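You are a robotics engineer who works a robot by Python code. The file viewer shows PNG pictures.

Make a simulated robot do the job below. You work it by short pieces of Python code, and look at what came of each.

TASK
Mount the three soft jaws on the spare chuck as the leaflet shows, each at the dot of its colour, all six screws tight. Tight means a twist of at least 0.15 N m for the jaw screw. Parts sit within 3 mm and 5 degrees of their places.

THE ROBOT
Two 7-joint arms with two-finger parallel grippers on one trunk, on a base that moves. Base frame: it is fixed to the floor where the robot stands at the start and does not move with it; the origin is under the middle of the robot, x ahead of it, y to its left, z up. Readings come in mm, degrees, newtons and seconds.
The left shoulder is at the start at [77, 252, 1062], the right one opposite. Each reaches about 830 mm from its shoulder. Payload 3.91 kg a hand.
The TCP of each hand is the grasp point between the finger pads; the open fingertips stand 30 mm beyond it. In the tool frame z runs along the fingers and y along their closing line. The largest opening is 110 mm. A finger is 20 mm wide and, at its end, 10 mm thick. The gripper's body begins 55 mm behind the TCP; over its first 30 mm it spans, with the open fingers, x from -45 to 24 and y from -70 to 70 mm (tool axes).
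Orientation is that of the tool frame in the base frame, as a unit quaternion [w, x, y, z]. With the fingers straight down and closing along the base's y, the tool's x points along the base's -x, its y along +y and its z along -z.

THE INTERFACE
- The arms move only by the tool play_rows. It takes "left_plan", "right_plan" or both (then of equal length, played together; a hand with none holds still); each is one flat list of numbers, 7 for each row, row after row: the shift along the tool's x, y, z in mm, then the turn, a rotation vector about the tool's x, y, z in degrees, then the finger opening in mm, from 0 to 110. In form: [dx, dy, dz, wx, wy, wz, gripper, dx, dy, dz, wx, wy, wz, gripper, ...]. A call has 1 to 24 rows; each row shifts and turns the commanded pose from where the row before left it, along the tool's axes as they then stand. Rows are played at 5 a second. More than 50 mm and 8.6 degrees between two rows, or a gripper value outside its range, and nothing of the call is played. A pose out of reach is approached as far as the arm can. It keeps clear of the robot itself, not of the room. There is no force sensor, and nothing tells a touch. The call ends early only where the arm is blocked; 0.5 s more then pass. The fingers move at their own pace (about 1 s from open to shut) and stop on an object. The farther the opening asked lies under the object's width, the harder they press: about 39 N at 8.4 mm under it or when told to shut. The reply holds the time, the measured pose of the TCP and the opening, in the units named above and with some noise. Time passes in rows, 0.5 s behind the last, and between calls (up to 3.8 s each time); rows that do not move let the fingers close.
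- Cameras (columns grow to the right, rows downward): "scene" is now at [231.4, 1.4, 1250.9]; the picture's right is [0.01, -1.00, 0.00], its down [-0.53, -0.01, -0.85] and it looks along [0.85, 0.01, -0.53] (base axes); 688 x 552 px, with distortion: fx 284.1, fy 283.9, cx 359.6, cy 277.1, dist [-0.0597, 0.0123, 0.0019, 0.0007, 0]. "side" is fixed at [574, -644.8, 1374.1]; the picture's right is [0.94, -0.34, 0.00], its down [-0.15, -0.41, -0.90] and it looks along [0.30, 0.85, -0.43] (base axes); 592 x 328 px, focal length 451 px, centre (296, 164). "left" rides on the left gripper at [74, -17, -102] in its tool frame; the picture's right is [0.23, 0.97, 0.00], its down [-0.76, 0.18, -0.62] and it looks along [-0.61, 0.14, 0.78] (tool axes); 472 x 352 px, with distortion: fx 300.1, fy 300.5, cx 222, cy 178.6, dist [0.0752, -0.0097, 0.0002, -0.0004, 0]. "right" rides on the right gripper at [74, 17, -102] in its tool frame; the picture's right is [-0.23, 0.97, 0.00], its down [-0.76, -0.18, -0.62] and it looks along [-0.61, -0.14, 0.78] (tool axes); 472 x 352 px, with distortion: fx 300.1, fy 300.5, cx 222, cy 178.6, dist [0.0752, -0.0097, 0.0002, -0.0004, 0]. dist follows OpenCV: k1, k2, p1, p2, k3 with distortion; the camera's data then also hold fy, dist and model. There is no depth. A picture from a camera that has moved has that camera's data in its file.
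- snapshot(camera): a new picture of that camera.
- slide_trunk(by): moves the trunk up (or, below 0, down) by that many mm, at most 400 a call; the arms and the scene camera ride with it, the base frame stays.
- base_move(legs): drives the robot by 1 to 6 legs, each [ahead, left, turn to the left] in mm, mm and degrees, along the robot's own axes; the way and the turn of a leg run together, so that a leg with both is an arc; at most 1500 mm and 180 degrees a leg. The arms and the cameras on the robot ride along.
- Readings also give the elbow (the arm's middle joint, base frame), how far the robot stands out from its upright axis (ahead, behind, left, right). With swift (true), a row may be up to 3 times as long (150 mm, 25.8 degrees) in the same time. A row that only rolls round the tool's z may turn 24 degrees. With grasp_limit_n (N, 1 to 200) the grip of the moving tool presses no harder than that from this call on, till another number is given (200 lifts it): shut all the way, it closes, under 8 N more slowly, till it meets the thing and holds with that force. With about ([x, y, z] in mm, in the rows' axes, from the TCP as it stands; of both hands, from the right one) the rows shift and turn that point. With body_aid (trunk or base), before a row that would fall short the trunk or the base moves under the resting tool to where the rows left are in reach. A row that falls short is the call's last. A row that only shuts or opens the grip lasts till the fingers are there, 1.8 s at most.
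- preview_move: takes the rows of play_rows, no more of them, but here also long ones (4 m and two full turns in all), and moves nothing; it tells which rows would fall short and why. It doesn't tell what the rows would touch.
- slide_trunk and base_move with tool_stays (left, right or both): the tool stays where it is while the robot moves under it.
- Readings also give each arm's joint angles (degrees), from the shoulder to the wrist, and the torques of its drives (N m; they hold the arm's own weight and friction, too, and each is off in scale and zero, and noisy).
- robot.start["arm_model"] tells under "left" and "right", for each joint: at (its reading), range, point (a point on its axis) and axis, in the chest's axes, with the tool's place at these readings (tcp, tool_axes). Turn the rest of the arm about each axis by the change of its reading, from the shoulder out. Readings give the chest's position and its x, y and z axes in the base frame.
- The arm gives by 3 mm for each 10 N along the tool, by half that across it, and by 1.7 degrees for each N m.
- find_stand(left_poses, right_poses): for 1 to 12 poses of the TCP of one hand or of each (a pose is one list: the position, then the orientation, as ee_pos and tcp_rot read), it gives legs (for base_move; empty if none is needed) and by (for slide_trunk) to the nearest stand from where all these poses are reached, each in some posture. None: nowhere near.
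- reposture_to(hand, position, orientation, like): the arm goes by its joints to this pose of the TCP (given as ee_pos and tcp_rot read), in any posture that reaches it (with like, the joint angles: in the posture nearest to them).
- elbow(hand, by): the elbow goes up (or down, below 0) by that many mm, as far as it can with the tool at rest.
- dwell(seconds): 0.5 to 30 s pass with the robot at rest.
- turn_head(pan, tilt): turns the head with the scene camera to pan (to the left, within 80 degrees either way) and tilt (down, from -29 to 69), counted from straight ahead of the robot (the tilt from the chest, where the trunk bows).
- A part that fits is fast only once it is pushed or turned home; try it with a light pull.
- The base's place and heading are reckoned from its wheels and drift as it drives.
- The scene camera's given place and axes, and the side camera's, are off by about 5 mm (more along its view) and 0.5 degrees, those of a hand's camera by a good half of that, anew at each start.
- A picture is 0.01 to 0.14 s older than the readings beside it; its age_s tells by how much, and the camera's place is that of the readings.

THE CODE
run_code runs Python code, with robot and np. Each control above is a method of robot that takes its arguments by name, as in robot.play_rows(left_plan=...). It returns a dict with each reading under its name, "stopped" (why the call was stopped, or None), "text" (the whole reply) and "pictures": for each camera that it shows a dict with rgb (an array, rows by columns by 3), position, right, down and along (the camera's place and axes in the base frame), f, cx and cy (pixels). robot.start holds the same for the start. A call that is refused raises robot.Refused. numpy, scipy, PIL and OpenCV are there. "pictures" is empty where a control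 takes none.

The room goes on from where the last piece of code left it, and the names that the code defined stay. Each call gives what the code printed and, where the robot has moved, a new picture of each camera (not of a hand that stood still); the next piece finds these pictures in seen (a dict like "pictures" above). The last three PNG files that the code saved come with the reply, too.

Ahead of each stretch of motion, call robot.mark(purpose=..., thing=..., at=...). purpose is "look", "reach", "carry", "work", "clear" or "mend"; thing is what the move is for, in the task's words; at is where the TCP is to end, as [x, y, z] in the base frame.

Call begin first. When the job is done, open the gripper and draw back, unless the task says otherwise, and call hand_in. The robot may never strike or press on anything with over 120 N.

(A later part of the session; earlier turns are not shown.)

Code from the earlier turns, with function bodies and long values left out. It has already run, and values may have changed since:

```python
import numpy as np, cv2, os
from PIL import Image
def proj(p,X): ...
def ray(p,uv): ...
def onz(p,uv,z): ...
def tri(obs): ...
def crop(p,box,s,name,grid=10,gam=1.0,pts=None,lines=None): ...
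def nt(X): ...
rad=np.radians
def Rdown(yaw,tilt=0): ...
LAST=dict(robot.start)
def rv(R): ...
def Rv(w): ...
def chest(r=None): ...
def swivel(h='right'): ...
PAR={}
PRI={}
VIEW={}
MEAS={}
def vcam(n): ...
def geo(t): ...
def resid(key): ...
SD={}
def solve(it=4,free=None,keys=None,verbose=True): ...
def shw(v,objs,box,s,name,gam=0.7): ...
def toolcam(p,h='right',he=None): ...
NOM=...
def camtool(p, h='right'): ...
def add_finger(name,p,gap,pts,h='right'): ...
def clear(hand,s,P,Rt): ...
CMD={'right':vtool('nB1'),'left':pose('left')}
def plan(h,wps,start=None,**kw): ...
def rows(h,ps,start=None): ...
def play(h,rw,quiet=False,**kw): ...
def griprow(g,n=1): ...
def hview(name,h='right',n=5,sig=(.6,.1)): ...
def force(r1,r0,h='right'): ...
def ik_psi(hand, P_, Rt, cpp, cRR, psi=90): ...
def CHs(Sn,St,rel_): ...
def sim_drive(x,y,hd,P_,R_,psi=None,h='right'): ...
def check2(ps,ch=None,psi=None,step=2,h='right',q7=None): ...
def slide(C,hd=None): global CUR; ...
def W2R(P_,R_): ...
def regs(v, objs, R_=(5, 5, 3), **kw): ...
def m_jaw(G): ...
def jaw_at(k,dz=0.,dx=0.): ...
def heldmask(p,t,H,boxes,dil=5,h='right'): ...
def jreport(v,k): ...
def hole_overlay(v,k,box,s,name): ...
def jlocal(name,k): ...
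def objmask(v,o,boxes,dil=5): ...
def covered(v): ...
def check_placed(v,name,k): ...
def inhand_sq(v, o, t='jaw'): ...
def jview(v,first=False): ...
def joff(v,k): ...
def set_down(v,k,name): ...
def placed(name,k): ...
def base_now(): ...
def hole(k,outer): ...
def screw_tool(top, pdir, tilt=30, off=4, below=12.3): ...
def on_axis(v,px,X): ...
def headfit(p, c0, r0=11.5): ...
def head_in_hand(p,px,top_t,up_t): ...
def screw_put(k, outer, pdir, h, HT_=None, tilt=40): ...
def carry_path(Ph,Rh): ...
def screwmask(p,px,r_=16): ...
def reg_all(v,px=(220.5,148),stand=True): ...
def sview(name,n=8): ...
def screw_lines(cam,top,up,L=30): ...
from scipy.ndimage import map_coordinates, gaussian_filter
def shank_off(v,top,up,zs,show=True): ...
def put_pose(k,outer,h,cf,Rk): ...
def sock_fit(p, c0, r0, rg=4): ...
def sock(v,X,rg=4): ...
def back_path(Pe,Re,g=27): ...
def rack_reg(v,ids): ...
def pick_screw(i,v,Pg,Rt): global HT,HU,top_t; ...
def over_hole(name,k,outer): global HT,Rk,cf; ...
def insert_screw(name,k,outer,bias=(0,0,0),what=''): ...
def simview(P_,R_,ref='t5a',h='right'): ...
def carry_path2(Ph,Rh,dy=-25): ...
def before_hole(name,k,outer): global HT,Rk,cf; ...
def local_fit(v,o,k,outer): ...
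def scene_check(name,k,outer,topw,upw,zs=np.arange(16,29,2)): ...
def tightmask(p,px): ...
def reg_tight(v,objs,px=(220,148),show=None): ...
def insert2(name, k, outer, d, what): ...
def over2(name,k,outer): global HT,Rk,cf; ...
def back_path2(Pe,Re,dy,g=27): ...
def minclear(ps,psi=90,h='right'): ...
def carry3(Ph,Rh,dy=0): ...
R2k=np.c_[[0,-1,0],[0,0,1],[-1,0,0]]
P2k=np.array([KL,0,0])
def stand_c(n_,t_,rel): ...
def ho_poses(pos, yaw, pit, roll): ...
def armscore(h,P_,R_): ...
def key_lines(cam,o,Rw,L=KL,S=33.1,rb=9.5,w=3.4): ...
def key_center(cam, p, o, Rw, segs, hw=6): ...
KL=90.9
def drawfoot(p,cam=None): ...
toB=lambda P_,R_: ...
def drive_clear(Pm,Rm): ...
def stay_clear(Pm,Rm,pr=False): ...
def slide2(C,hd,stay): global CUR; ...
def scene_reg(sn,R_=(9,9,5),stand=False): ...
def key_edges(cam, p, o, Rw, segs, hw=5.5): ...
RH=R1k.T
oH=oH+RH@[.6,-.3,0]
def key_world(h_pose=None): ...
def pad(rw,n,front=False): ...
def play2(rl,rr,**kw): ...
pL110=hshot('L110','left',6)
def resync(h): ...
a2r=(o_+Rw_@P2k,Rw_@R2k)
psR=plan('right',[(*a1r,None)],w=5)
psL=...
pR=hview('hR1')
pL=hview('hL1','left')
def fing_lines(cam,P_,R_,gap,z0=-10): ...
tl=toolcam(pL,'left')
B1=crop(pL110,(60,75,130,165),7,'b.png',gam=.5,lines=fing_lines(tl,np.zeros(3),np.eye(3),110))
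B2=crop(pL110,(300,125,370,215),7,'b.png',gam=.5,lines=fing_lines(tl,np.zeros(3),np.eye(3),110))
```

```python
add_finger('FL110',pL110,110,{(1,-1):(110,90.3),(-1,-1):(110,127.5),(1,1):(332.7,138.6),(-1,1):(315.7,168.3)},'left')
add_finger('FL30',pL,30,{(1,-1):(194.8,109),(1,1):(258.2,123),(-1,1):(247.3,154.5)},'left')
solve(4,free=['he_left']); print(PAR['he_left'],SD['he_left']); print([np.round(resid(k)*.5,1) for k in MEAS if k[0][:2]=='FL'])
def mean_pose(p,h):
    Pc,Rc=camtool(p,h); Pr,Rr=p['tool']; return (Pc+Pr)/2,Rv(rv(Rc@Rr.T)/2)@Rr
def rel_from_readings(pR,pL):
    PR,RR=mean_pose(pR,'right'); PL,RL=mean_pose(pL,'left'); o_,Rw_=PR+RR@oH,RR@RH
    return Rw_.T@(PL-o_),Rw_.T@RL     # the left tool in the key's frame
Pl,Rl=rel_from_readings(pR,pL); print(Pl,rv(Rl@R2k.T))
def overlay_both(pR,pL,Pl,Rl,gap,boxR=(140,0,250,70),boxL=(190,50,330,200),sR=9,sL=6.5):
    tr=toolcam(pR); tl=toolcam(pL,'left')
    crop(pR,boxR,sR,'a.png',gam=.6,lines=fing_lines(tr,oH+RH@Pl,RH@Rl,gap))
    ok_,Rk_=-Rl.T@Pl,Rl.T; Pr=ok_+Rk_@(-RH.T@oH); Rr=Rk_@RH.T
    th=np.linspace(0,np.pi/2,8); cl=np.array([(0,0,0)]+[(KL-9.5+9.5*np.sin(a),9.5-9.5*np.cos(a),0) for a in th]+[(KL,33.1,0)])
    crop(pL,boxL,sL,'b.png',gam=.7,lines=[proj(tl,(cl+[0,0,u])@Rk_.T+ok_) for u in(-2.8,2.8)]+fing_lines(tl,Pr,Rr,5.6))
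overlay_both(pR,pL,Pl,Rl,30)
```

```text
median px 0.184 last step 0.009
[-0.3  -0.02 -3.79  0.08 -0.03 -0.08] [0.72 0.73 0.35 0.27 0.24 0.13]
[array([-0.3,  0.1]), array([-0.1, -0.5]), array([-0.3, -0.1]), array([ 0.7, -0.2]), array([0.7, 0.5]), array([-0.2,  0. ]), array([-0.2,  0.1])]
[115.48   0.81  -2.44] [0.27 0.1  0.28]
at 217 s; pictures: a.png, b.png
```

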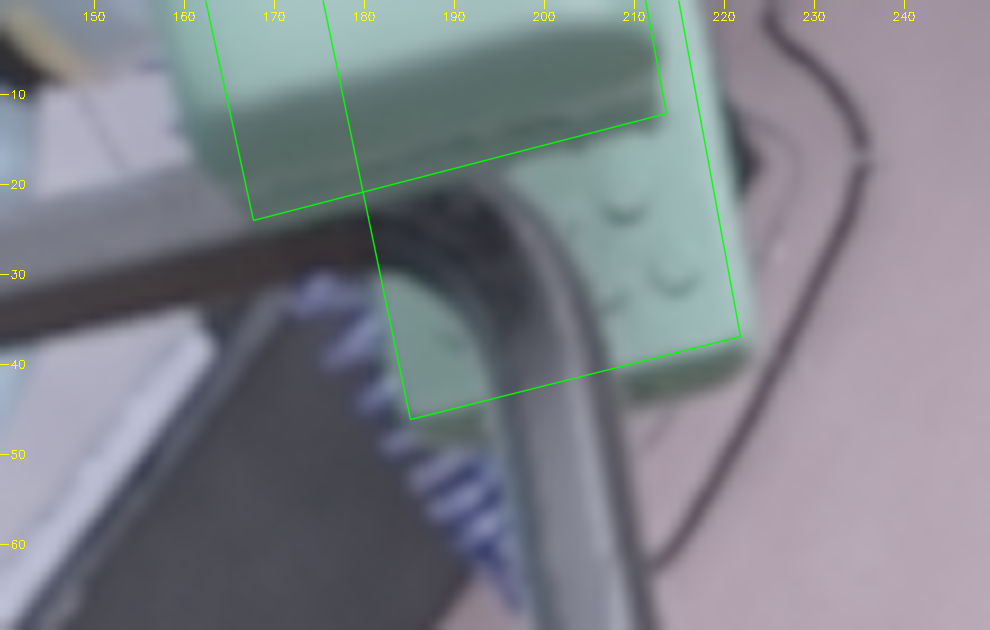

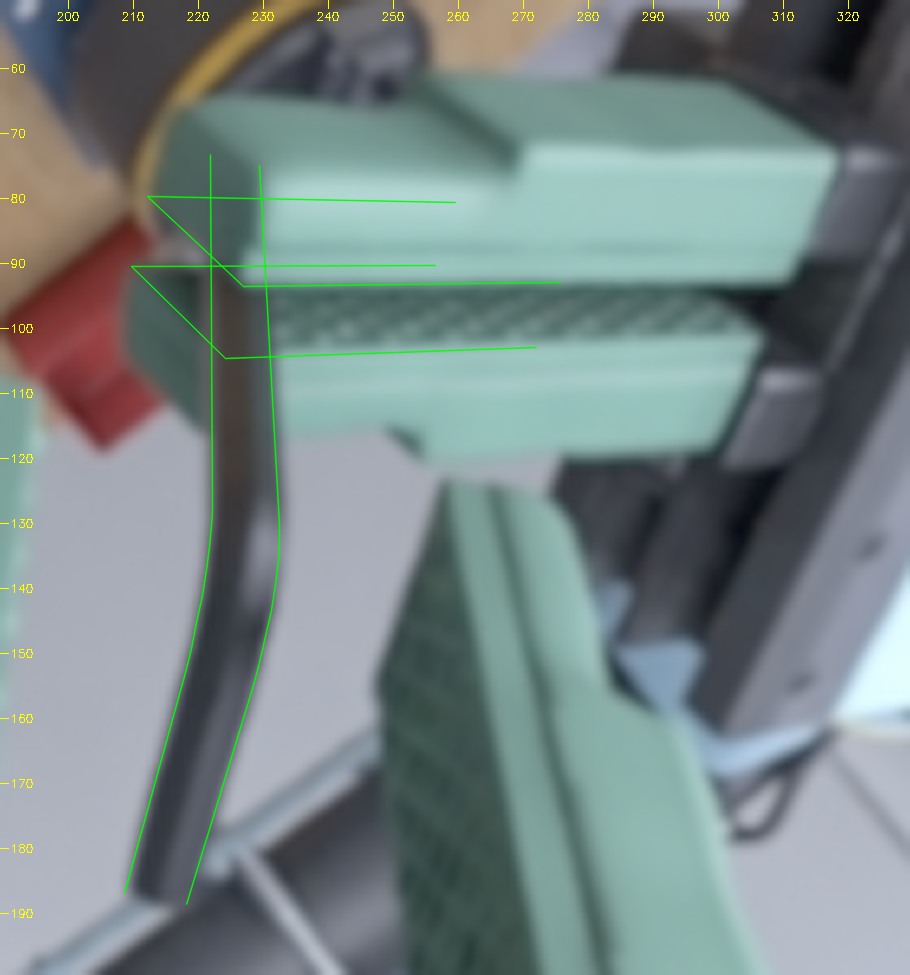

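```python
def left_step(Pl,Rl,Pt,g,speed=12):
    # move the left tool from (Pl,Rl) to (Pt,R2k), both in the key's frame
    P0,R0c=CMD['left']; return rows('left',plan('left',[(P0+R0c@Rl.T@(Pt-Pl),R0c@Rl.T@R2k,g)],v=speed))
Pl2=Pl+[-.5,.3,0]
r=play('left',left_step(Pl2,Rl,P2k,14))
pR=hview('hR2'); pL=hview('hL2','left'); print('gap',r['left_finger_gap'])
Pl,Rl=rel_from_readings(pR,pL); print(Pl,rv(Rl@R2k.T))
overlay_both(pR,pL,P2k,R2k,14,boxR=(150,0,250,110),sR=9)
```

```text
t=218.7 left P=[ 522.  -130.9 1237.1] z=[-0.01 -0.73 -0.68] x=[ 0.9   0.29 -0.33] gap=14.4 q=[99.5, 18.9, -48.6, 109.2, 95.8, -82.0, -64.7] tq=[16.06, -0.19, 7.14, -0.3, 0.03, 0.81, -0.06] elbow=[487.4, 248.6, 1171.0] chest=[147.1, -91.3, 1212.0] stopped=None
   cmd [ 522.87 -131.03 1238.52] read-cmd [-0.87  0.13 -1.42] [ 0.05 -0.07 -0.07]
hR2 cam-cmd [0.46 0.48 1.59] [ 0.11  0.01 -0.28] read-cmd [-0.34 -0.89  0.07]
hL2 cam-cmd [-2.13  0.54  0.36] [ 0.09 -0.04  0.03] read-cmd [-0.87  0.13 -1.42]
gap 14.4
[91.03  0.05  0.33] [-0.14 -0.04 -0.09]
at 219 s; pictures: scene, left, side, a.png, b.png
```

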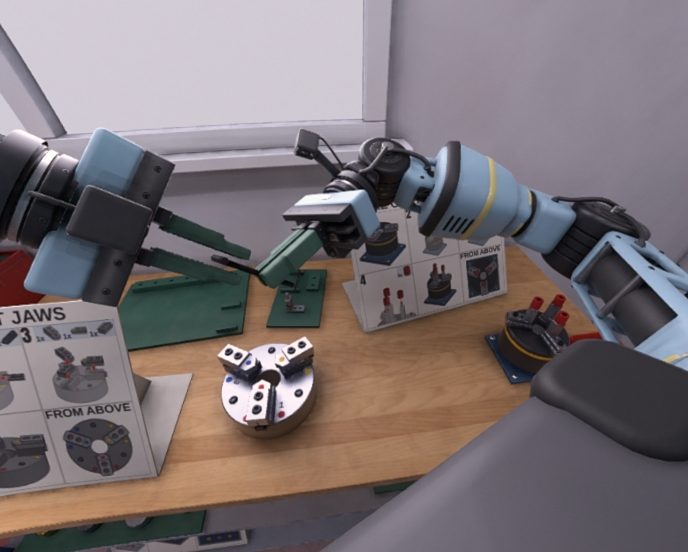

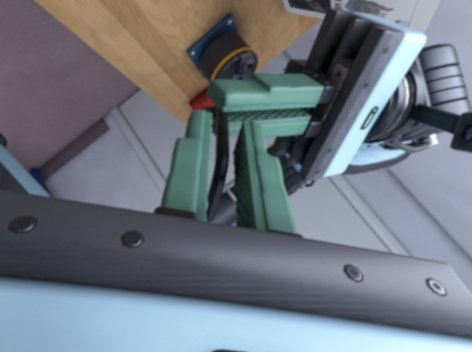

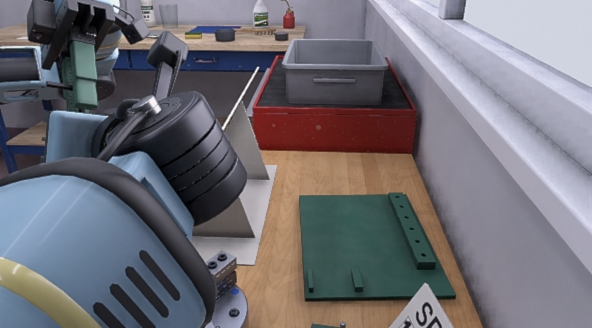

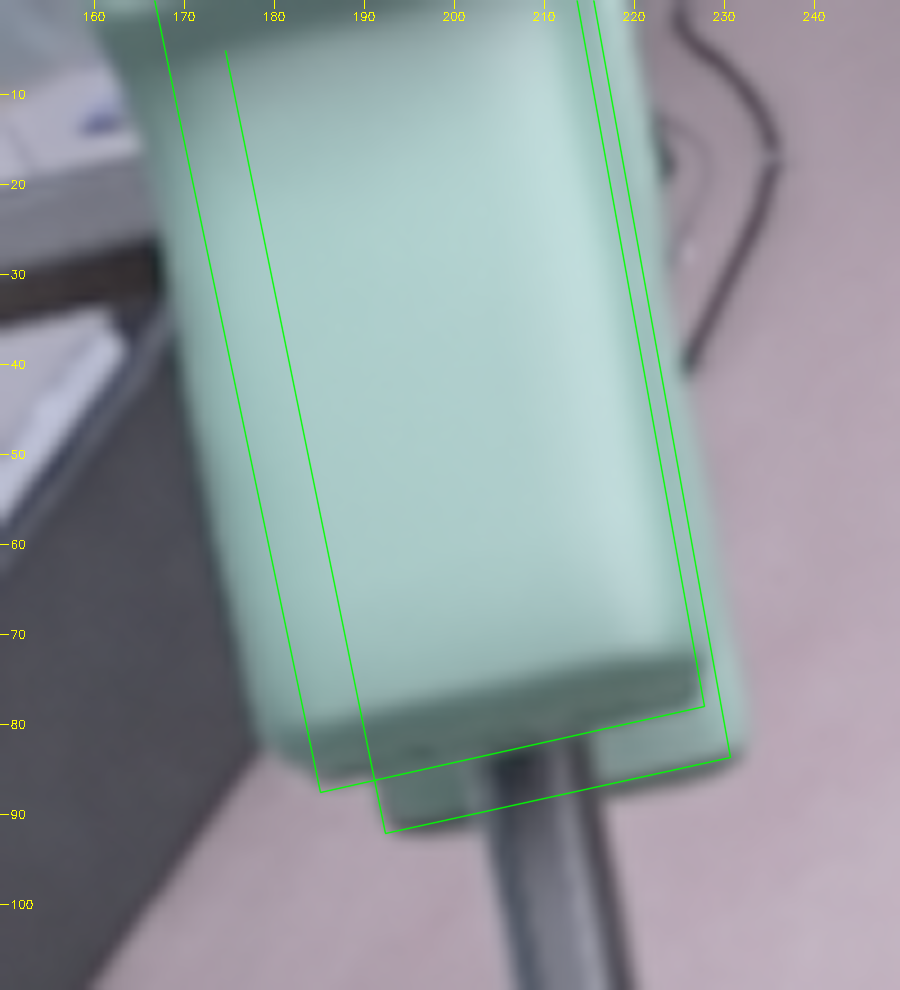

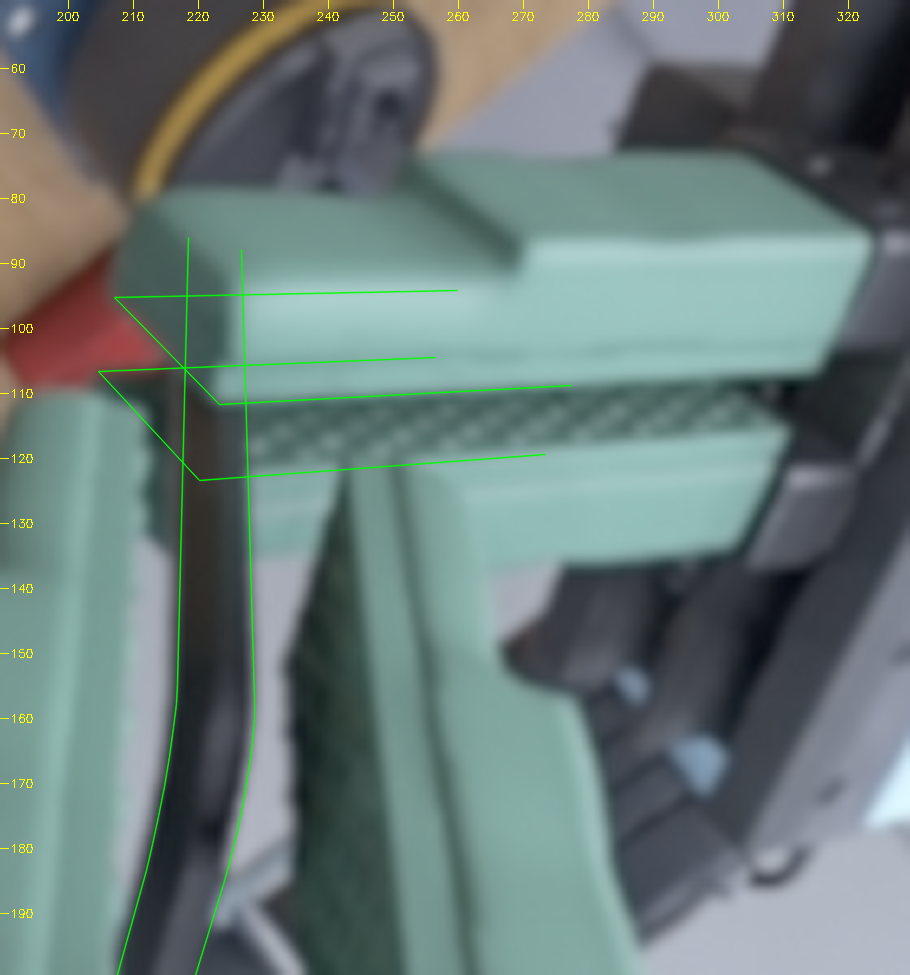

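```python
r0=LAST
r=play('left',griprow(0)); print('F left',force(r,r0,'left'),'F right',force(r,r0,'right'),r['right_finger_gap'])
pR=hview('hR3'); pL=hview('hL3','left')
HO_CMD={h:CMD[h] for h in CMD}; HO_Q={h:LAST[h+'_joint angles'] for h in CMD}
Pl,Rl=rel_from_readings(pR,pL); print(Pl,rv(Rl@R2k.T))
overlay_both(pR,pL,P2k,R2k,r['left_finger_gap'],boxR=(150,0,250,130),sR=8)
```

```text
t=219.3 left P=[ 522.1 -130.9 1236.9] z=[-0.01 -0.73 -0.68] x=[ 0.9   0.29 -0.33] gap=5.4 q=[99.5, 18.9, -48.6, 109.1, 95.8, -82.1, -64.7] tq=[17.1, -0.74, 7.41, -0.46, 0.05, 0.87, 0.0] elbow=[487.4, 248.6, 1171.0] chest=[147.1, -91.4, 1212.0] stopped=None
   cmd [ 522.87 -131.03 1238.52] read-cmd [-0.77  0.13 -1.62] [ 0.05 -0.07 -0.07]
F left [ 0.08 -1.23  1.72] F right [-0.69 -0.2  -0.97] 5.4
hR3 cam-cmd [0.58 0.42 1.7 ] [ 0.12  0.01 -0.3 ] read-cmd [-0.24 -0.99  0.07]
hL3 cam-cmd [-2.15  0.57  0.1 ] [ 0.12 -0.03  0.02] read-cmd [-0.77  0.13 -1.62]
[90.9  -0.01  0.04] [-0.13 -0.05 -0.08]
at 219 s; pictures: scene, left, side, a.png, b.png
```

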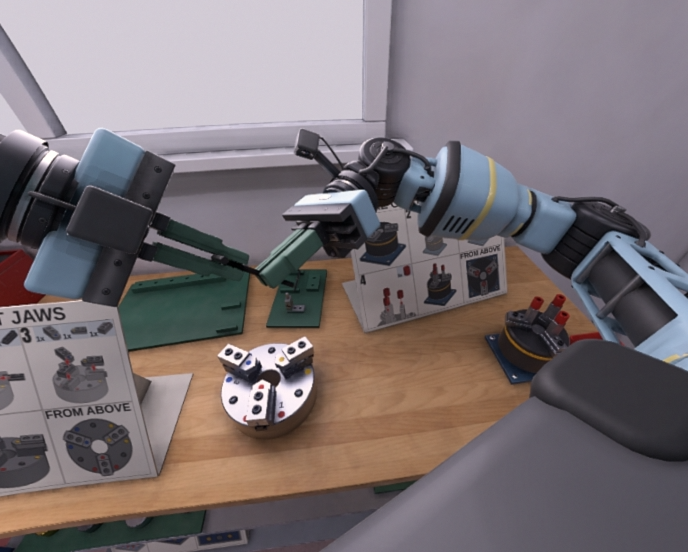

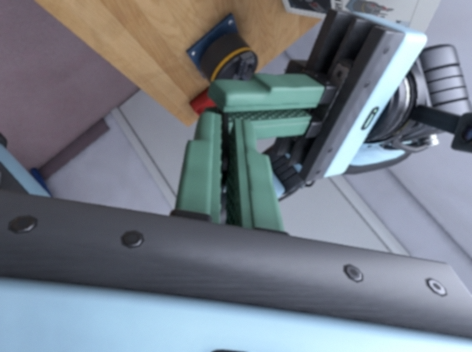

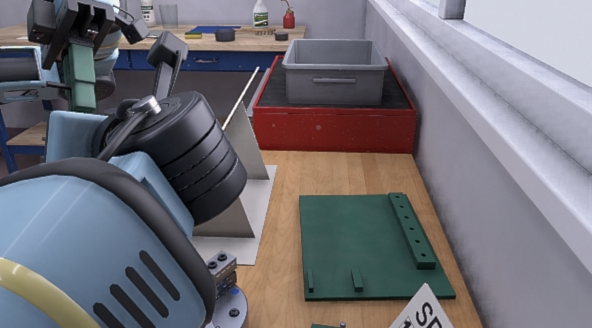

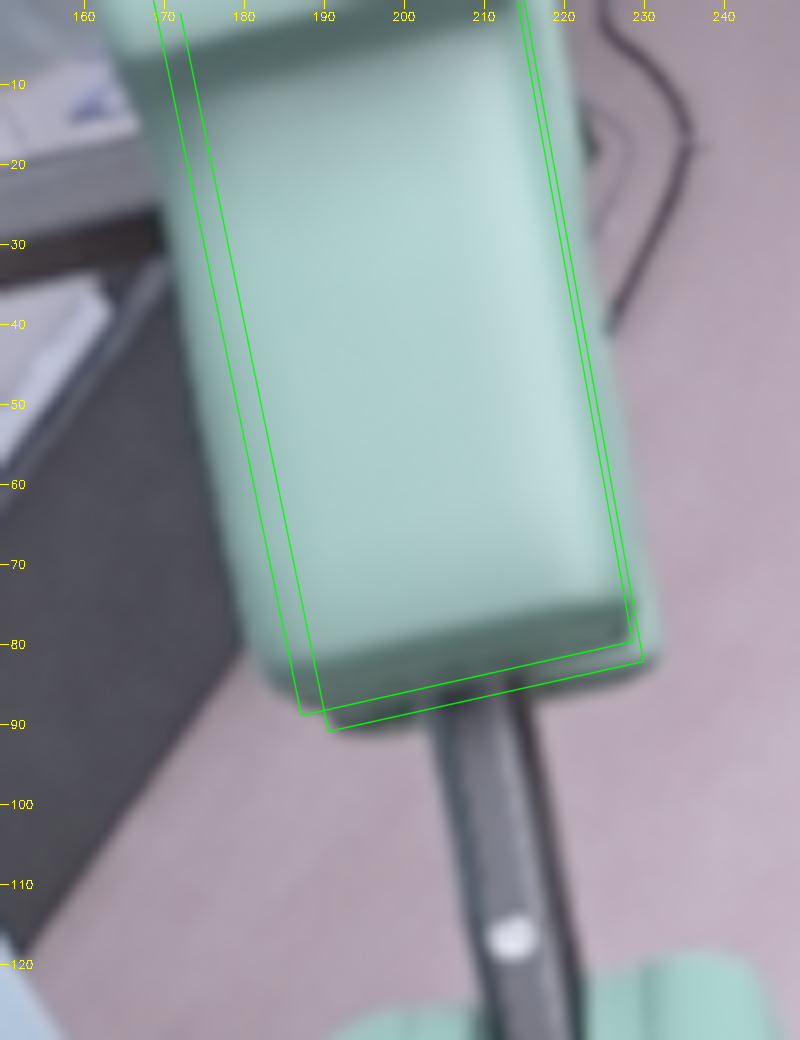

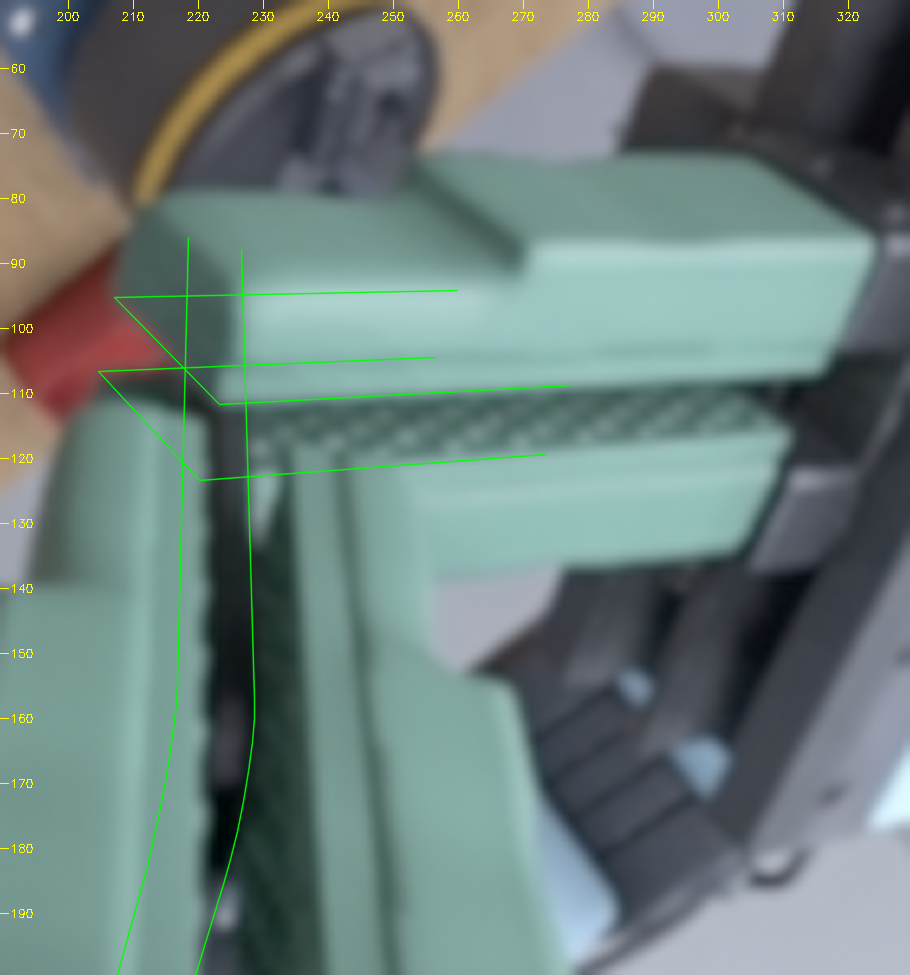

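```python
robot.mark(purpose='clear',thing='hex key (right hand lets go)',at=[float(x) for x in CMD['right'][0]])
r=play('right',griprow(28),quiet=True); print(r['left_finger_gap'],r['right_finger_gap'])
pR=hview('hR4'); pL=hview('hL4','left')
tr=toolcam(pR); print(key_edges(tr,pR,oH,RH,[(a,0,0,1) for a in range(4,60,6)]))
crop(pR,(170,60,270,230),6,'a.png',gam=.6,lines=key_lines(tr,oH,RH,w=3.25)+fing_lines(tr,oH+RH@P2k,RH@R2k,5.4))
def rect(v,C,R_=8,n=240):
    g=np.linspace(-R_,R_,n); X=np.stack(np.meshgrid(g,-g),-1).reshape(-1,2); q=proj(vcam(v),np.c_[X+C[:2],np.full(len(X),C[2])])
    im=VIEW[v]['f32']; return np.stack([map_coordinates(im[...,k],[q[:,1],q[:,0]],order=3) for k in range(3)],1).reshape(n,n,3)
SV={(0,0):['t3c','t1c'],(0,1):['t4c','t3c'],(1,0):['t6c','t1c'],(1,1):['t5c','t1a'],(2,0):['t2c','t2c'],(2,1):['t1c','t1c']}
tl=[]
for (k,o),vs in SV.items():
    im=rect(vs[0],hole(k,o)+[0,0,3]); im=np.clip(im/im[100:140,100:140].mean()*150,0,255).astype(np.uint8).copy(); cv2.putText(im,f'{k}{o}',(4,20),0,.7,(255,255,0),2); tl.append(im)
Image.fromarray(np.vstack([np.hstack(tl[:3]),np.hstack(tl[3:])])).resize((1080,720)).save('b.png')
crop(pL,(190,60,270,170),9,'c.png',gam=.6)
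```

```text
5.4 27.5
hR4 cam-cmd [0.57 0.42 1.61] [ 0.12  0.01 -0.3 ] read-cmd [-0.24 -0.99  0.07]
hL4 cam-cmd [-2.13  0.45  0.24] [ 0.09 -0.06  0.02] read-cmd [-0.87  0.03 -1.42]
[[ 4.    0.   -2.85  3.6   0.37  6.45]
 [10.    0.   -2.9   3.6   0.35  6.5 ]
 [16.    0.   -2.9   3.55  0.32  6.45]
 [22.    0.   -2.95  3.55  0.3   6.5 ]
 [28.    0.   -2.95  3.5   0.27  6.45]
 [34.    0.   -3.    3.55  0.27  6.55]
 [40.    0.   -3.05  3.4   0.17  6.45]
 [46.    0.   -3.05  3.4   0.17  6.45]
 [52.    0.   -3.15  3.35  0.1   6.5 ]
 [58.    0.   -3.05  3.35  0.15  6.4 ]]
at 220 s; pictures: scene, right, side, a.png, b.png, c.png
```

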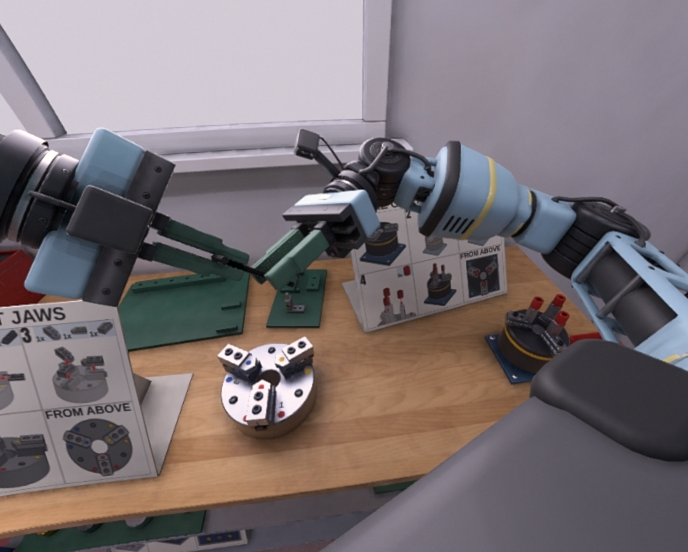

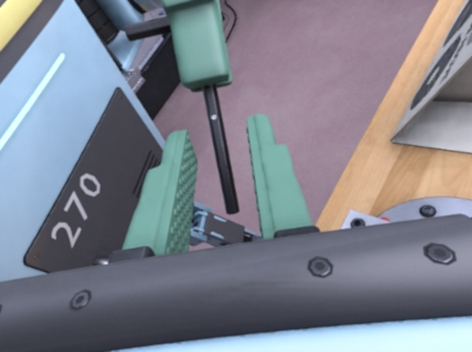

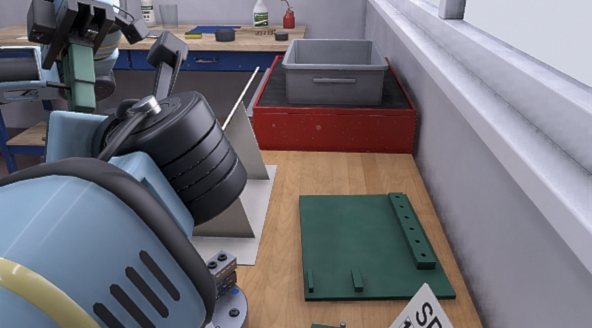

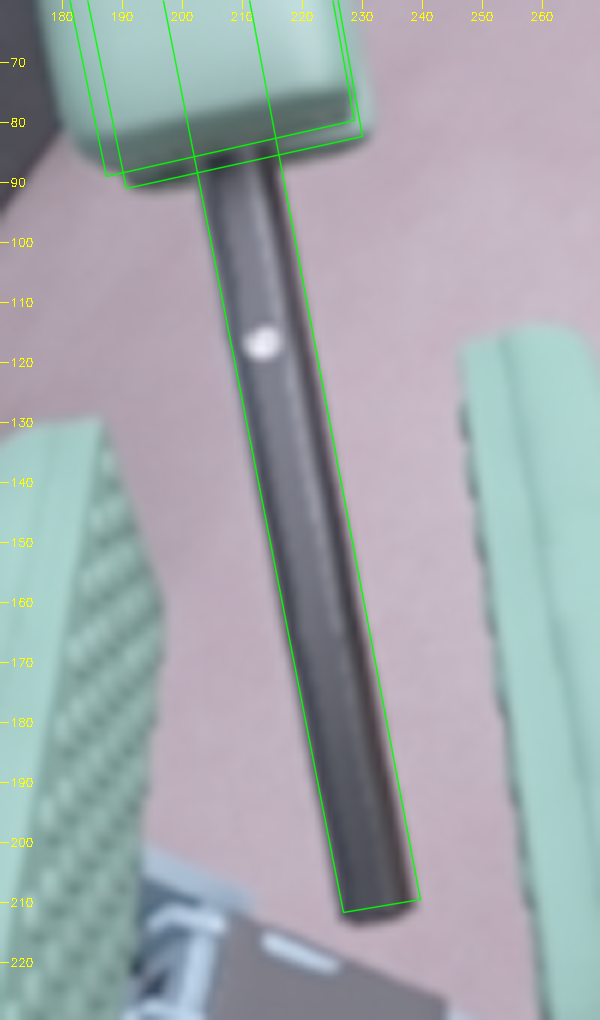

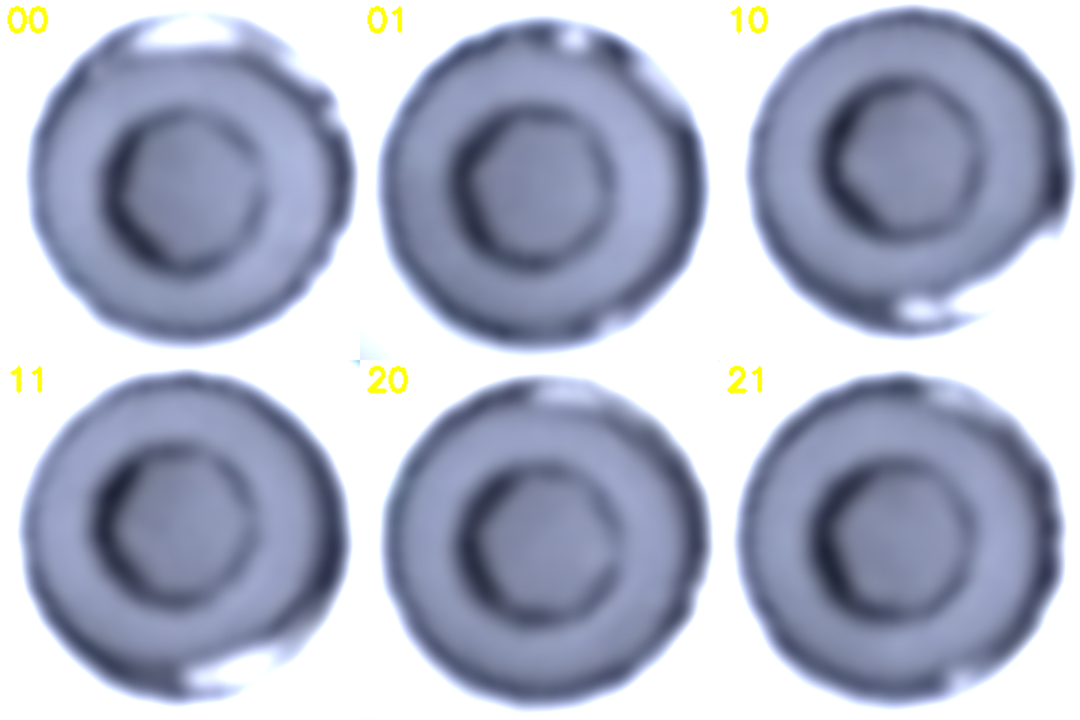

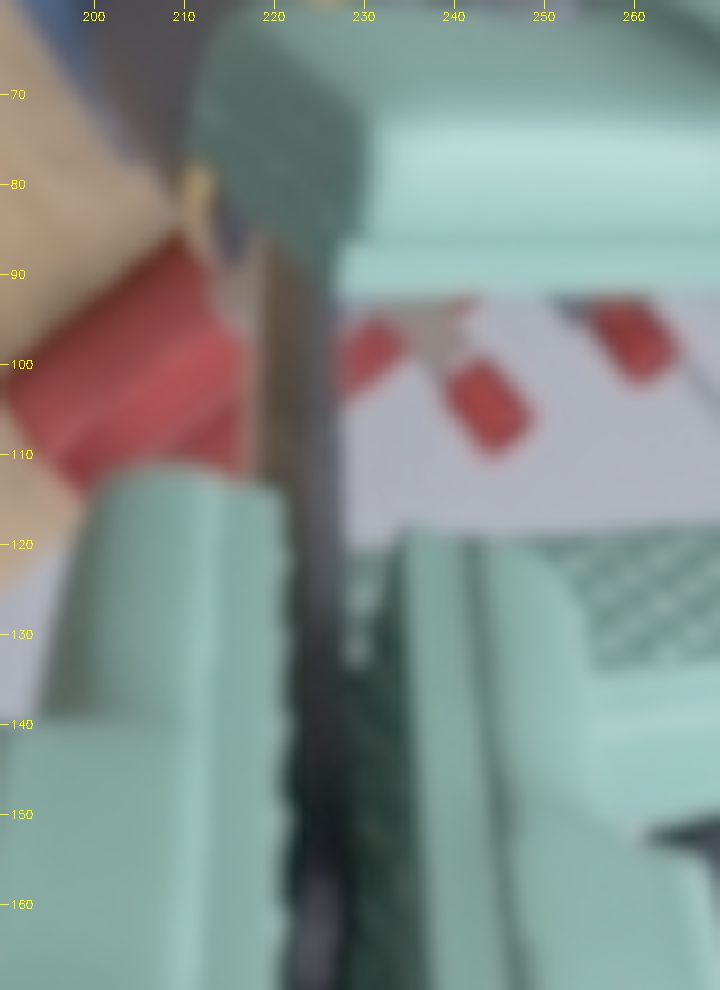

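```python
from scipy.optimize import least_squares, minimize
class Sock:
    def __init__(s,p,cam,C,ss=3,Rm=5.2):
        s.C=np.array(C,float); q=proj(cam,s.C)[0]; dist=(s.C-cam['position'])@cam['along']; hw=int(np.ceil(Rm*300/dist*1.1))+4
        s.x0,s.y0=int(round(q[0]))-hw,int(round(q[1]))-hw; s.n=2*hw+1; s.ss=ss
        g=(np.arange(s.n*ss)+.5)/ss-.5; U=np.stack(np.meshgrid(s.x0+g,s.y0+g),-1).reshape(-1,2); d=ray(cam,U)
        s.m=d[:,:2]/-d[:,2:]; s.P=cam['position'][:2]+s.m*(cam['position'][2]-s.C[2])-s.C[:2]
        s.im=p['f32'][s.y0:s.y0+s.n,s.x0:s.x0+s.n].mean(2); s.pix=dist/300/ss
        Pc=s.P.reshape(s.n,ss,s.n,ss,2).mean((1,3)); s.Pc=Pc; s.Rm=Rm; s.bad=p['mask'][s.y0:s.y0+s.n,s.x0:s.x0+s.n] if p.get('usemask') else np.zeros((s.n,s.n),bool)
    def basis(s,cx,cy,th,AF,Rc,D,sig):
        P=s.P-[cx,cy]; m=s.m; soft=lambda x:np.clip(.5+x/s.pix,0,1)
        nr=np.c_[np.cos(rad(th+60*np.arange(6))),np.sin(rad(th+60*np.arange(6)))]
        hexd=lambda X:(X@nr.T)-AF/2
        r=np.linalg.norm(P,axis=1); inside=np.maximum(soft(Rc-r),soft(-hexd(P).max(1)))
        zc=np.clip((Rc-r)/(1+(P*m).sum(1)/np.maximum(r,.1)),0,D); Pc=P+m*zc[:,None]
        cone=inside*soft(hexd(Pc).max(1)); rest=inside-cone
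        hd=hexd(P+m*D); floor=rest*soft(-hd.max(1)); wall=rest-floor
        dn=m@nr.T; tz=np.where(dn>1e-3,-hexd(P)/np.maximum(dn,1e-3),99); wi=tz.argmin(1)
        az=np.arctan2(P[:,1],P[:,0]); B=[1-inside,(1-inside)*P[:,0]/5,(1-inside)*P[:,1]/5,cone,cone*np.cos(az),cone*np.sin(az),floor,floor*P[:,0]/3,floor*P[:,1]/3]+[wall*(wi==i) for i in range(6)]
        B=np.stack(B,-1).reshape(s.n,s.ss,s.n,s.ss,-1).mean((1,3)).astype(np.float32)
        return gaussian_filter(B,(sig,sig,0),mode='nearest')
    def res(s,cx,cy,th,G,ret=False):
        B=s.basis(cx,cy,th,*G); ok=(np.linalg.norm(s.Pc-s.c0,axis=2)<s.Rm)&~s.bad; A=B[ok]; y=s.im[ok]/np.median(s.im[ok])
        # weak ties: walls are dark
        reg_=np.zeros((6,A.shape[1])); reg_[np.arange(6),9+np.arange(6)]=.08
        co=np.linalg.lstsq(np.r_[A,reg_],np.r_[y,np.full(6,.08*.3)],rcond=None)[0]
        return (B@co)*np.median(s.im[ok]) if ret else A@co-y
    def fit(s,G,c0=(0,0),ths=(0,15,30,45)):
        s.c0=np.array(c0,float); best=None
        for th in ths:
            o=least_squares(lambda x:s.res(x[0],x[1],x[2]*10,G),[c0[0],c0[1],th/10],diff_step=None,x_scale=1,method='lm',max_nfev=60,jac=lambda x:np.stack([(s.res(*((x+e)*[1,1,10]),G)-s.res(*((x-e)*[1,1,10]),G))/.1 for e in np.eye(3)*.05],1))
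            if best is None or o.cost<best.cost: best=o
        s.x=best.x*[1,1,10]; s.x[2]%=60; s.rms=np.sqrt(2*best.cost/len(best.fun)); s.c0=s.x[:2]; return s.x,s.rms
G0=[6.1,3.7,4.5,.9]
SK={}
for (k,o),vs in SV.items():
    v_=vs[0]; C=hole(k,o)+[0,0,3]; c,_,_=sock(v_,C); c0=onz(vcam(v_),[c],C[2])[:2]-C[:2]
    SK[k,o]=Sock(VIEW[v_],vcam(v_),C); print(k,o,SK[k,o].fit(G0,c0))
def gres(G): return np.concatenate([s.res(*s.x,G) for s in SK.values()])
for it in range(2):
    o=least_squares(gres,G0,jac=lambda G:np.stack([(gres(G+e)-gres(G-e))/.1 for e in np.eye(4)*.05],1),method='lm',max_nfev=40); G0=o.x; print(G0)
    for key,s in SK.items(): print(key,s.fit(G0,s.x[:2],[s.x[2]]))
tl=[np.vstack([s.im,s.res(*s.x,G0,True)])[:, :25] for s in SK.values()]; n_=min(t.shape[0] for t in tl)
Image.fromarray(np.clip(np.hstack([t[:n_] for t in tl])*1.6,0,255).astype(np.uint8)).resize((1200,8*n_),Image.BICUBIC).save('a.png')
```

```text
0 0 (array([ 0.2 , -0.56, 43.22]), np.float64(0.04545376586882093))
0 1 (array([-0.36, -0.38, 22.64]), np.float64(0.036195460407135206))
1 0 (array([ 0.04,  0.89, 39.58]), np.float64(0.04079617503783271))
1 1 (array([-0.32,  0.64, 33.68]), np.float64(0.03706430492103586))
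2 0 (array([-0.01, -0.18, 21.76]), np.float64(0.03437220244469225))
2 1 (array([-0.34, -0.09, 17.9 ]), np.float64(0.03999944160940744))
[6.1  3.7  3.28 0.69]
(0, 0) (array([ 0.15, -0.56, 42.94]), np.float64(0.037536291372921846))
(0, 1) (array([-0.38, -0.37, 21.38]), np.float64(0.025557915363814382))
(1, 0) (array([ 0.04,  0.88, 39.69]), np.float64(0.030272558998581042))
(1, 1) (array([-0.29,  0.63, 34.08]), np.float64(0.02697171542226826))
(2, 0) (array([-0.07, -0.22, 21.36]), np.float64(0.024758277119224816))
(2, 1) (array([-0.38, -0.08, 20.2 ]), np.float64(0.03192440930762469))
[6.13 3.7  3.46 0.69]
(0, 0) (array([ 0.14, -0.56, 42.92]), np.float64(0.037578455022261786))
(0, 1) (array([-0.38, -0.37, 21.32]), np.float64(0.025622755820586447))
(1, 0) (array([ 0.03,  0.88, 40.06]), np.float64(0.030186807307583476))
(1, 1) (array([-0.29,  0.63, 34.17]), np.float64(0.026925778072830458))
(2, 0) (array([-0.08, -0.22, 21.31]), np.float64(0.024205227174834084))
(2, 1) (array([-0.39, -0.09, 20.43]), np.float64(0.03200849401205724))
at 220 s; pictures: a.png
```

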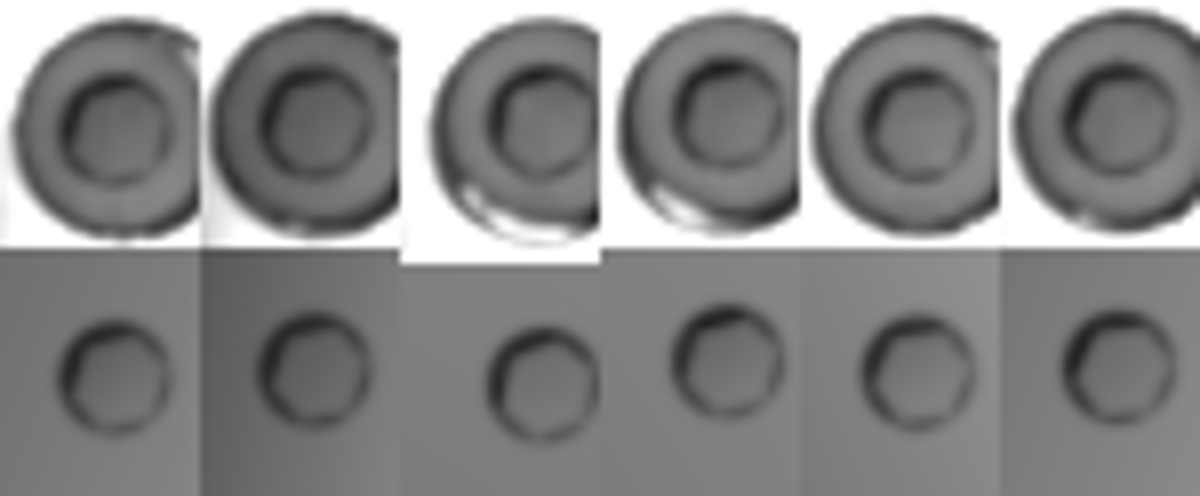

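```python
AFTER={(1,0):['t6c','t5a','t5c','t2a','t2b','t2c','t1a','t1c'],(1,1):['t5c','t2a','t2b','t2c','t1a','t1c'],(0,1):['t4c','t3a','t3c','t2a','t2c','t1a'],(0,0):['t3c','t2a','t2b','t2c','t1a','t1c'],(2,0):['t2c'],(2,1):['t1c']}
HEAD={}
for (k,o),vs in AFTER.items():
    C=hole(k,o)+[0,0,3]; A=[];b=[]
    for v_ in vs:
        cam=vcam(v_); q=proj(cam,C)[0]
        if not(18<q[0]<454 and 18<q[1]<334) or (v_[:2] in('t5',) and (k,o)==(1,0)): continue
        s=Sock(VIEW[v_],cam,C); x,rms=s.fit(G0,SK[k,o].x[:2],[SK[k,o].x[2]]); m=s.m.mean(0); print((k,o),v_,x,round(rms,3),m)
        A+=[[1,0,m[0]],[0,1,m[1]]]; b+=list(x[:2])
    if len(b)>2: sol=np.linalg.lstsq(np.array(A),np.array(b),rcond=None)[0]; print('  ->',sol[:2],'h',3+sol[2])
```

```text
(1, 0) t6c [ 0.03  0.88 39.91] 0.03 [-0.18 -0.03]
(1, 0) t2a [-0.33  0.13 40.19] 0.038 [-0.36 -0.51]
(1, 0) t2b [-0.36  0.17 24.9 ] 0.062 [-0.41 -0.6 ]
(1, 0) t2c [-0.37 -0.09 40.5 ] 0.052 [-0.4 -0.6]
(1, 0) t1a [-0.32  0.26 21.31] 0.054 [-0.46 -0.58]
(1, 0) t1c [-0.83 -0.25 34.65] 0.057 [-0.53 -0.67]
  -> [0.28 1.  ] h 4.64931028329238
(1, 1) t5c [-0.29  0.63 34.17] 0.027 [-0.18 -0.02]
(1, 1) t2a [-0.36 -0.06 36.11] 0.051 [-0.34 -0.63]
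(1, 1) t2b [-0.41 -0.43 32.95] 0.053 [-0.39 -0.73]
(1, 1) t2c [-0.28 -0.4  32.29] 0.05 [-0.39 -0.74]
(1, 1) t1a [-0.52 -0.31 34.82] 0.059 [-0.45 -0.7 ]
  -> [0.09 0.64] h 4.330909819990254
(0, 1) t4c [-0.38 -0.37 21.32] 0.026 [-0.18 -0.01]
(0, 1) t3a [-0.46 -0.43 19.38] 0.033 [-0.26 -0.02]
(0, 1) t3c [-0.18 -0.4  18.16] 0.026 [-0.3  -0.01]
(0, 1) t2a [-1.22 -0.32 12.61] 0.056 [-0.79 -0.03]
(0, 1) t1a [-0.21 -0.26 39.97] 0.101 [-0.89 -0.1 ]
  -> [-0.28 -0.34] h 3.435958899631606
(0, 0) t3c [ 0.14 -0.56 42.92] 0.038 [-0.17 -0.06]
(0, 0) t2a [-0.95 -0.36 52.92] 0.052 [-0.67 -0.08]
(0, 0) t2b [-1.31 -0.35 46.17] 0.057 [-0.78 -0.1 ]
(0, 0) t2c [-1.22 -0.48 45.71] 0.06 [-0.77 -0.11]
(0, 0) t1a [-0.25 -0.25 44.92] 0.082 [-0.78 -0.14]
(0, 0) t1c [-0.26 -0.23 44.06] 0.098 [-0.9  -0.17]
  -> [ 0.08 -0.26] h 4.06911414544517
(2, 0) t2c [-0.08 -0.22 21.31] 0.024 [-0.17 -0.03]
(2, 1) t1c [-0.39 -0.09 20.43] 0.032 [-0.18 -0.01]
at 220 s; pictures: none, as the robot has not moved
```

```python
HEAD={key:hole(*key)+[s.x[0]+.25,s.x[1]+.03,4.4] for key,s in SK.items()}; HEX={key:float(s.x[2]) for key,s in SK.items()}
TIP=np.array([-.3,0,91.3]); print(swivel('left'),swivel('right'))
def key_tool(key,yaw,h):
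    R_=Rdown(yaw); return HEAD[key]+[0,0,h]-R_@TIP,R_
for key in HEAD:
    P_,R_=key_tool(key,0,-6); out=[]
    for psi in (85,100,115,130):
        s=ik_psi('left',P_,R_,*chest(),psi); out.append((psi,int(s['q'][5]),int(s['q'][6]),int(clear('left',s,P_,R_)[0]),int(s['E'][2])))
    print(key,out)
PR0,RR0=CMD['right']; PARK=np.array([440,-335,1215.])
psR=plan('right',[(PR0-45*RR0[:,2],RR0,28,25),(PARK,RR0,28)],blend=14); print(len(psR))
for psi in (100,120): check2(psR,psi=psi,step=3)
key=(0,1); Ph,Rh=W2R(*key_tool(key,-68.7,14)); PL0,RL0=CMD['left']; dwl=rv(Rh@RL0.T); print(dwl)
psL=plan('left',[(PL0+[0,12,-12],Rv(dwl*.12)@RL0,None),(Ph+[0,0,40],Rv(dwl*.85)@RL0,None),(Ph,Rh,None,18)],blend=12); print(len(psL)); check2(psL,h='left',step=2)
print(np.round([P_+R_@TIP for P_,R_,g in psL]))
```

```text
122.5 102.5
(0, 0) [(85, -87, 86, 130, 1237), (100, -99, 86, 119, 1179), (115, -111, 84, 113, 1124), (130, -121, 79, 112, 1076)]
(0, 1) [(85, -87, 89, 141, 1238), (100, -99, 89, 130, 1177), (115, -111, 88, 123, 1120), (130, -123, 83, 122, 1069)]
(1, 0) [(85, -88, 74, 128, 1231), (100, -97, 74, 120, 1190), (115, -106, 72, 116, 1150), (130, -114, 68, 119, 1115)]
(1, 1) [(85, -89, 73, 141, 1230), (100, -97, 72, 132, 1192), (115, -105, 71, 128, 1156), (130, -112, 67, 131, 1124)]
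(2, 0) [(85, -88, 68, 81, 1232), (100, -98, 68, 72, 1187), (115, -107, 65, 64, 1144), (130, -116, 61, 61, 1105)]
(2, 1) [(85, -88, 64, 71, 1232), (100, -98, 64, 62, 1188), (115, -107, 62, 54, 1147), (130, -115, 58, 50, 1110)]
7
[ 534. -205. 1204.] [102  52 -74 103 -21  67 -52] [ 99. 154.] 
[ 500. -279. 1213.] [101  65 -71 108 -17  74 -53] [108. 176.] 
[ 440. -335. 1215.] [ 90  78 -59 117 -14  79 -55] [141. 204.] 
[ 534. -205. 1204.] [ 82  44 -46 103 -38  75 -37] [ 33. 154.] 
[ 500. -279. 1213.] [ 75  55 -37 108 -32  81 -38] [ 30. 176.] 
[ 440. -335. 1215.] [ 57  65 -17 117 -26  85 -38] [ 64. 204.] 
[38.45 34.14 79.9 ]
15
[ 523. -129. 1237.] [ 99  19 -49 110  95 -82 -63] [198. 156.] 
[ 523. -119. 1222.] [ 99  19 -49 112  91 -88 -50] [201. 158.] 
[ 525. -115. 1194.] [ 97  17 -50 114  84 -95 -35] [191. 159.] 
[ 526. -112. 1166.] [  96   14  -52  113   80 -102  -21] [179. 165.] 
[ 528. -109. 1137.] [  94   11  -54  111   77 -109   -9] [168. 167.] 
[ 530. -106. 1109.] [  92    9  -57  108   75 -115    3] [154. 147.] 
[ 530. -105. 1077.] [  90    7  -59  104   74 -118   13] [137. 130.] LIMIT
[ 530. -105. 1059.] [  89    6  -61  102   74 -119   18] [128. 124.] LIMIT
[[ 523. -195. 1174.]
 [ 525. -188. 1167.]
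 [ 529. -179. 1154.]
 [ 533. -172. 1136.]
 [ 536. -166. 1119.]
 [ 539. -159. 1101.]
 [ 540. -151. 1084.]
 [ 541. -144. 1068.]
 [ 541. -136. 1051.]
 [ 541. -128. 1035.]
 [ 539. -120. 1020.]
 [ 537. -114. 1003.]
 [ 534. -109.  986.]
 [ 531. -106.  972.]
 [ 530. -105.  967.]]
at 220 s; pictures: none, as the robot has not moved
```

```python
PARK=np.array([440,-335,1245.])
psR=plan('right',[(PR0-45*RR0[:,2],RR0,28,25),(PARK,RR0,28)],blend=14,v=35); print(len(psR))
rl=np.r_[griprow(0,3),rows('left',psL)]; rr=rows('right',psR)
print(robot.preview_move(left_plan=list(map(float,rl.ravel())),right_plan=list(map(float,pad(rr,len(rl)).ravel())))['text'])
robot.mark(purpose='carry',thing='hex key to the red jaw\'s outer screw',at=[float(x) for x in Ph-[0,0,18]])
r=play2(rl,rr); print(swivel('left'),swivel('right'))
v='u0'; p=hview(v,'left')
crop(p,(150,20,300,150),7,'a.png',gam=.7)
shw(v,['JR','JY','JB','chuck'],(0,0,472,260),2.2,'b.png')
```

```text
8
every row is in reach
t=224.1 left P=[ 528.6 -104.5 1059.5] z=[ 0.  0. -1.] x=[-0.36  0.93  0.  ] gap=5.4 q=[104.7, 11.6, -78.7, 101.7, 88.3, -101.2, 21.1] tq=[16.65, -0.58, 8.42, -0.13, 0.0, 0.1, -0.05] elbow=[500.2, 193.8, 1188.6] chest=[145.0, -92.2, 1214.1] stopped=None
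   read-cmd [-1.71  0.21  0.86] [ 0.19 -0.13  0.03]
t=224.1 right P=[ 439.1 -333.  1246.5] z=[-0.38  0.9  -0.22] x=[0.23 0.33 0.92] gap=27.5 q=[97.8, 77.3, -62.9, 115.7, -11.7, 79.3, -50.8] tq=[10.32, 2.49, 7.88, -0.99, 0.82, -0.38, -0.05] elbow=[261.2, -661.5, 1200.1] chest=[145.0, -92.2, 1214.1] stopped=None
   read-cmd [-0.9  2.   1.5] [-0.02 -0.04 -0.25]
100.0 102.5
u0 cam-cmd [-1.28  0.23  0.67] [ 0.17 -0.    0.04] read-cmd [-1.71  0.21  0.86]
at 224 s; pictures: scene, right, left, side, a.png, b.png
```

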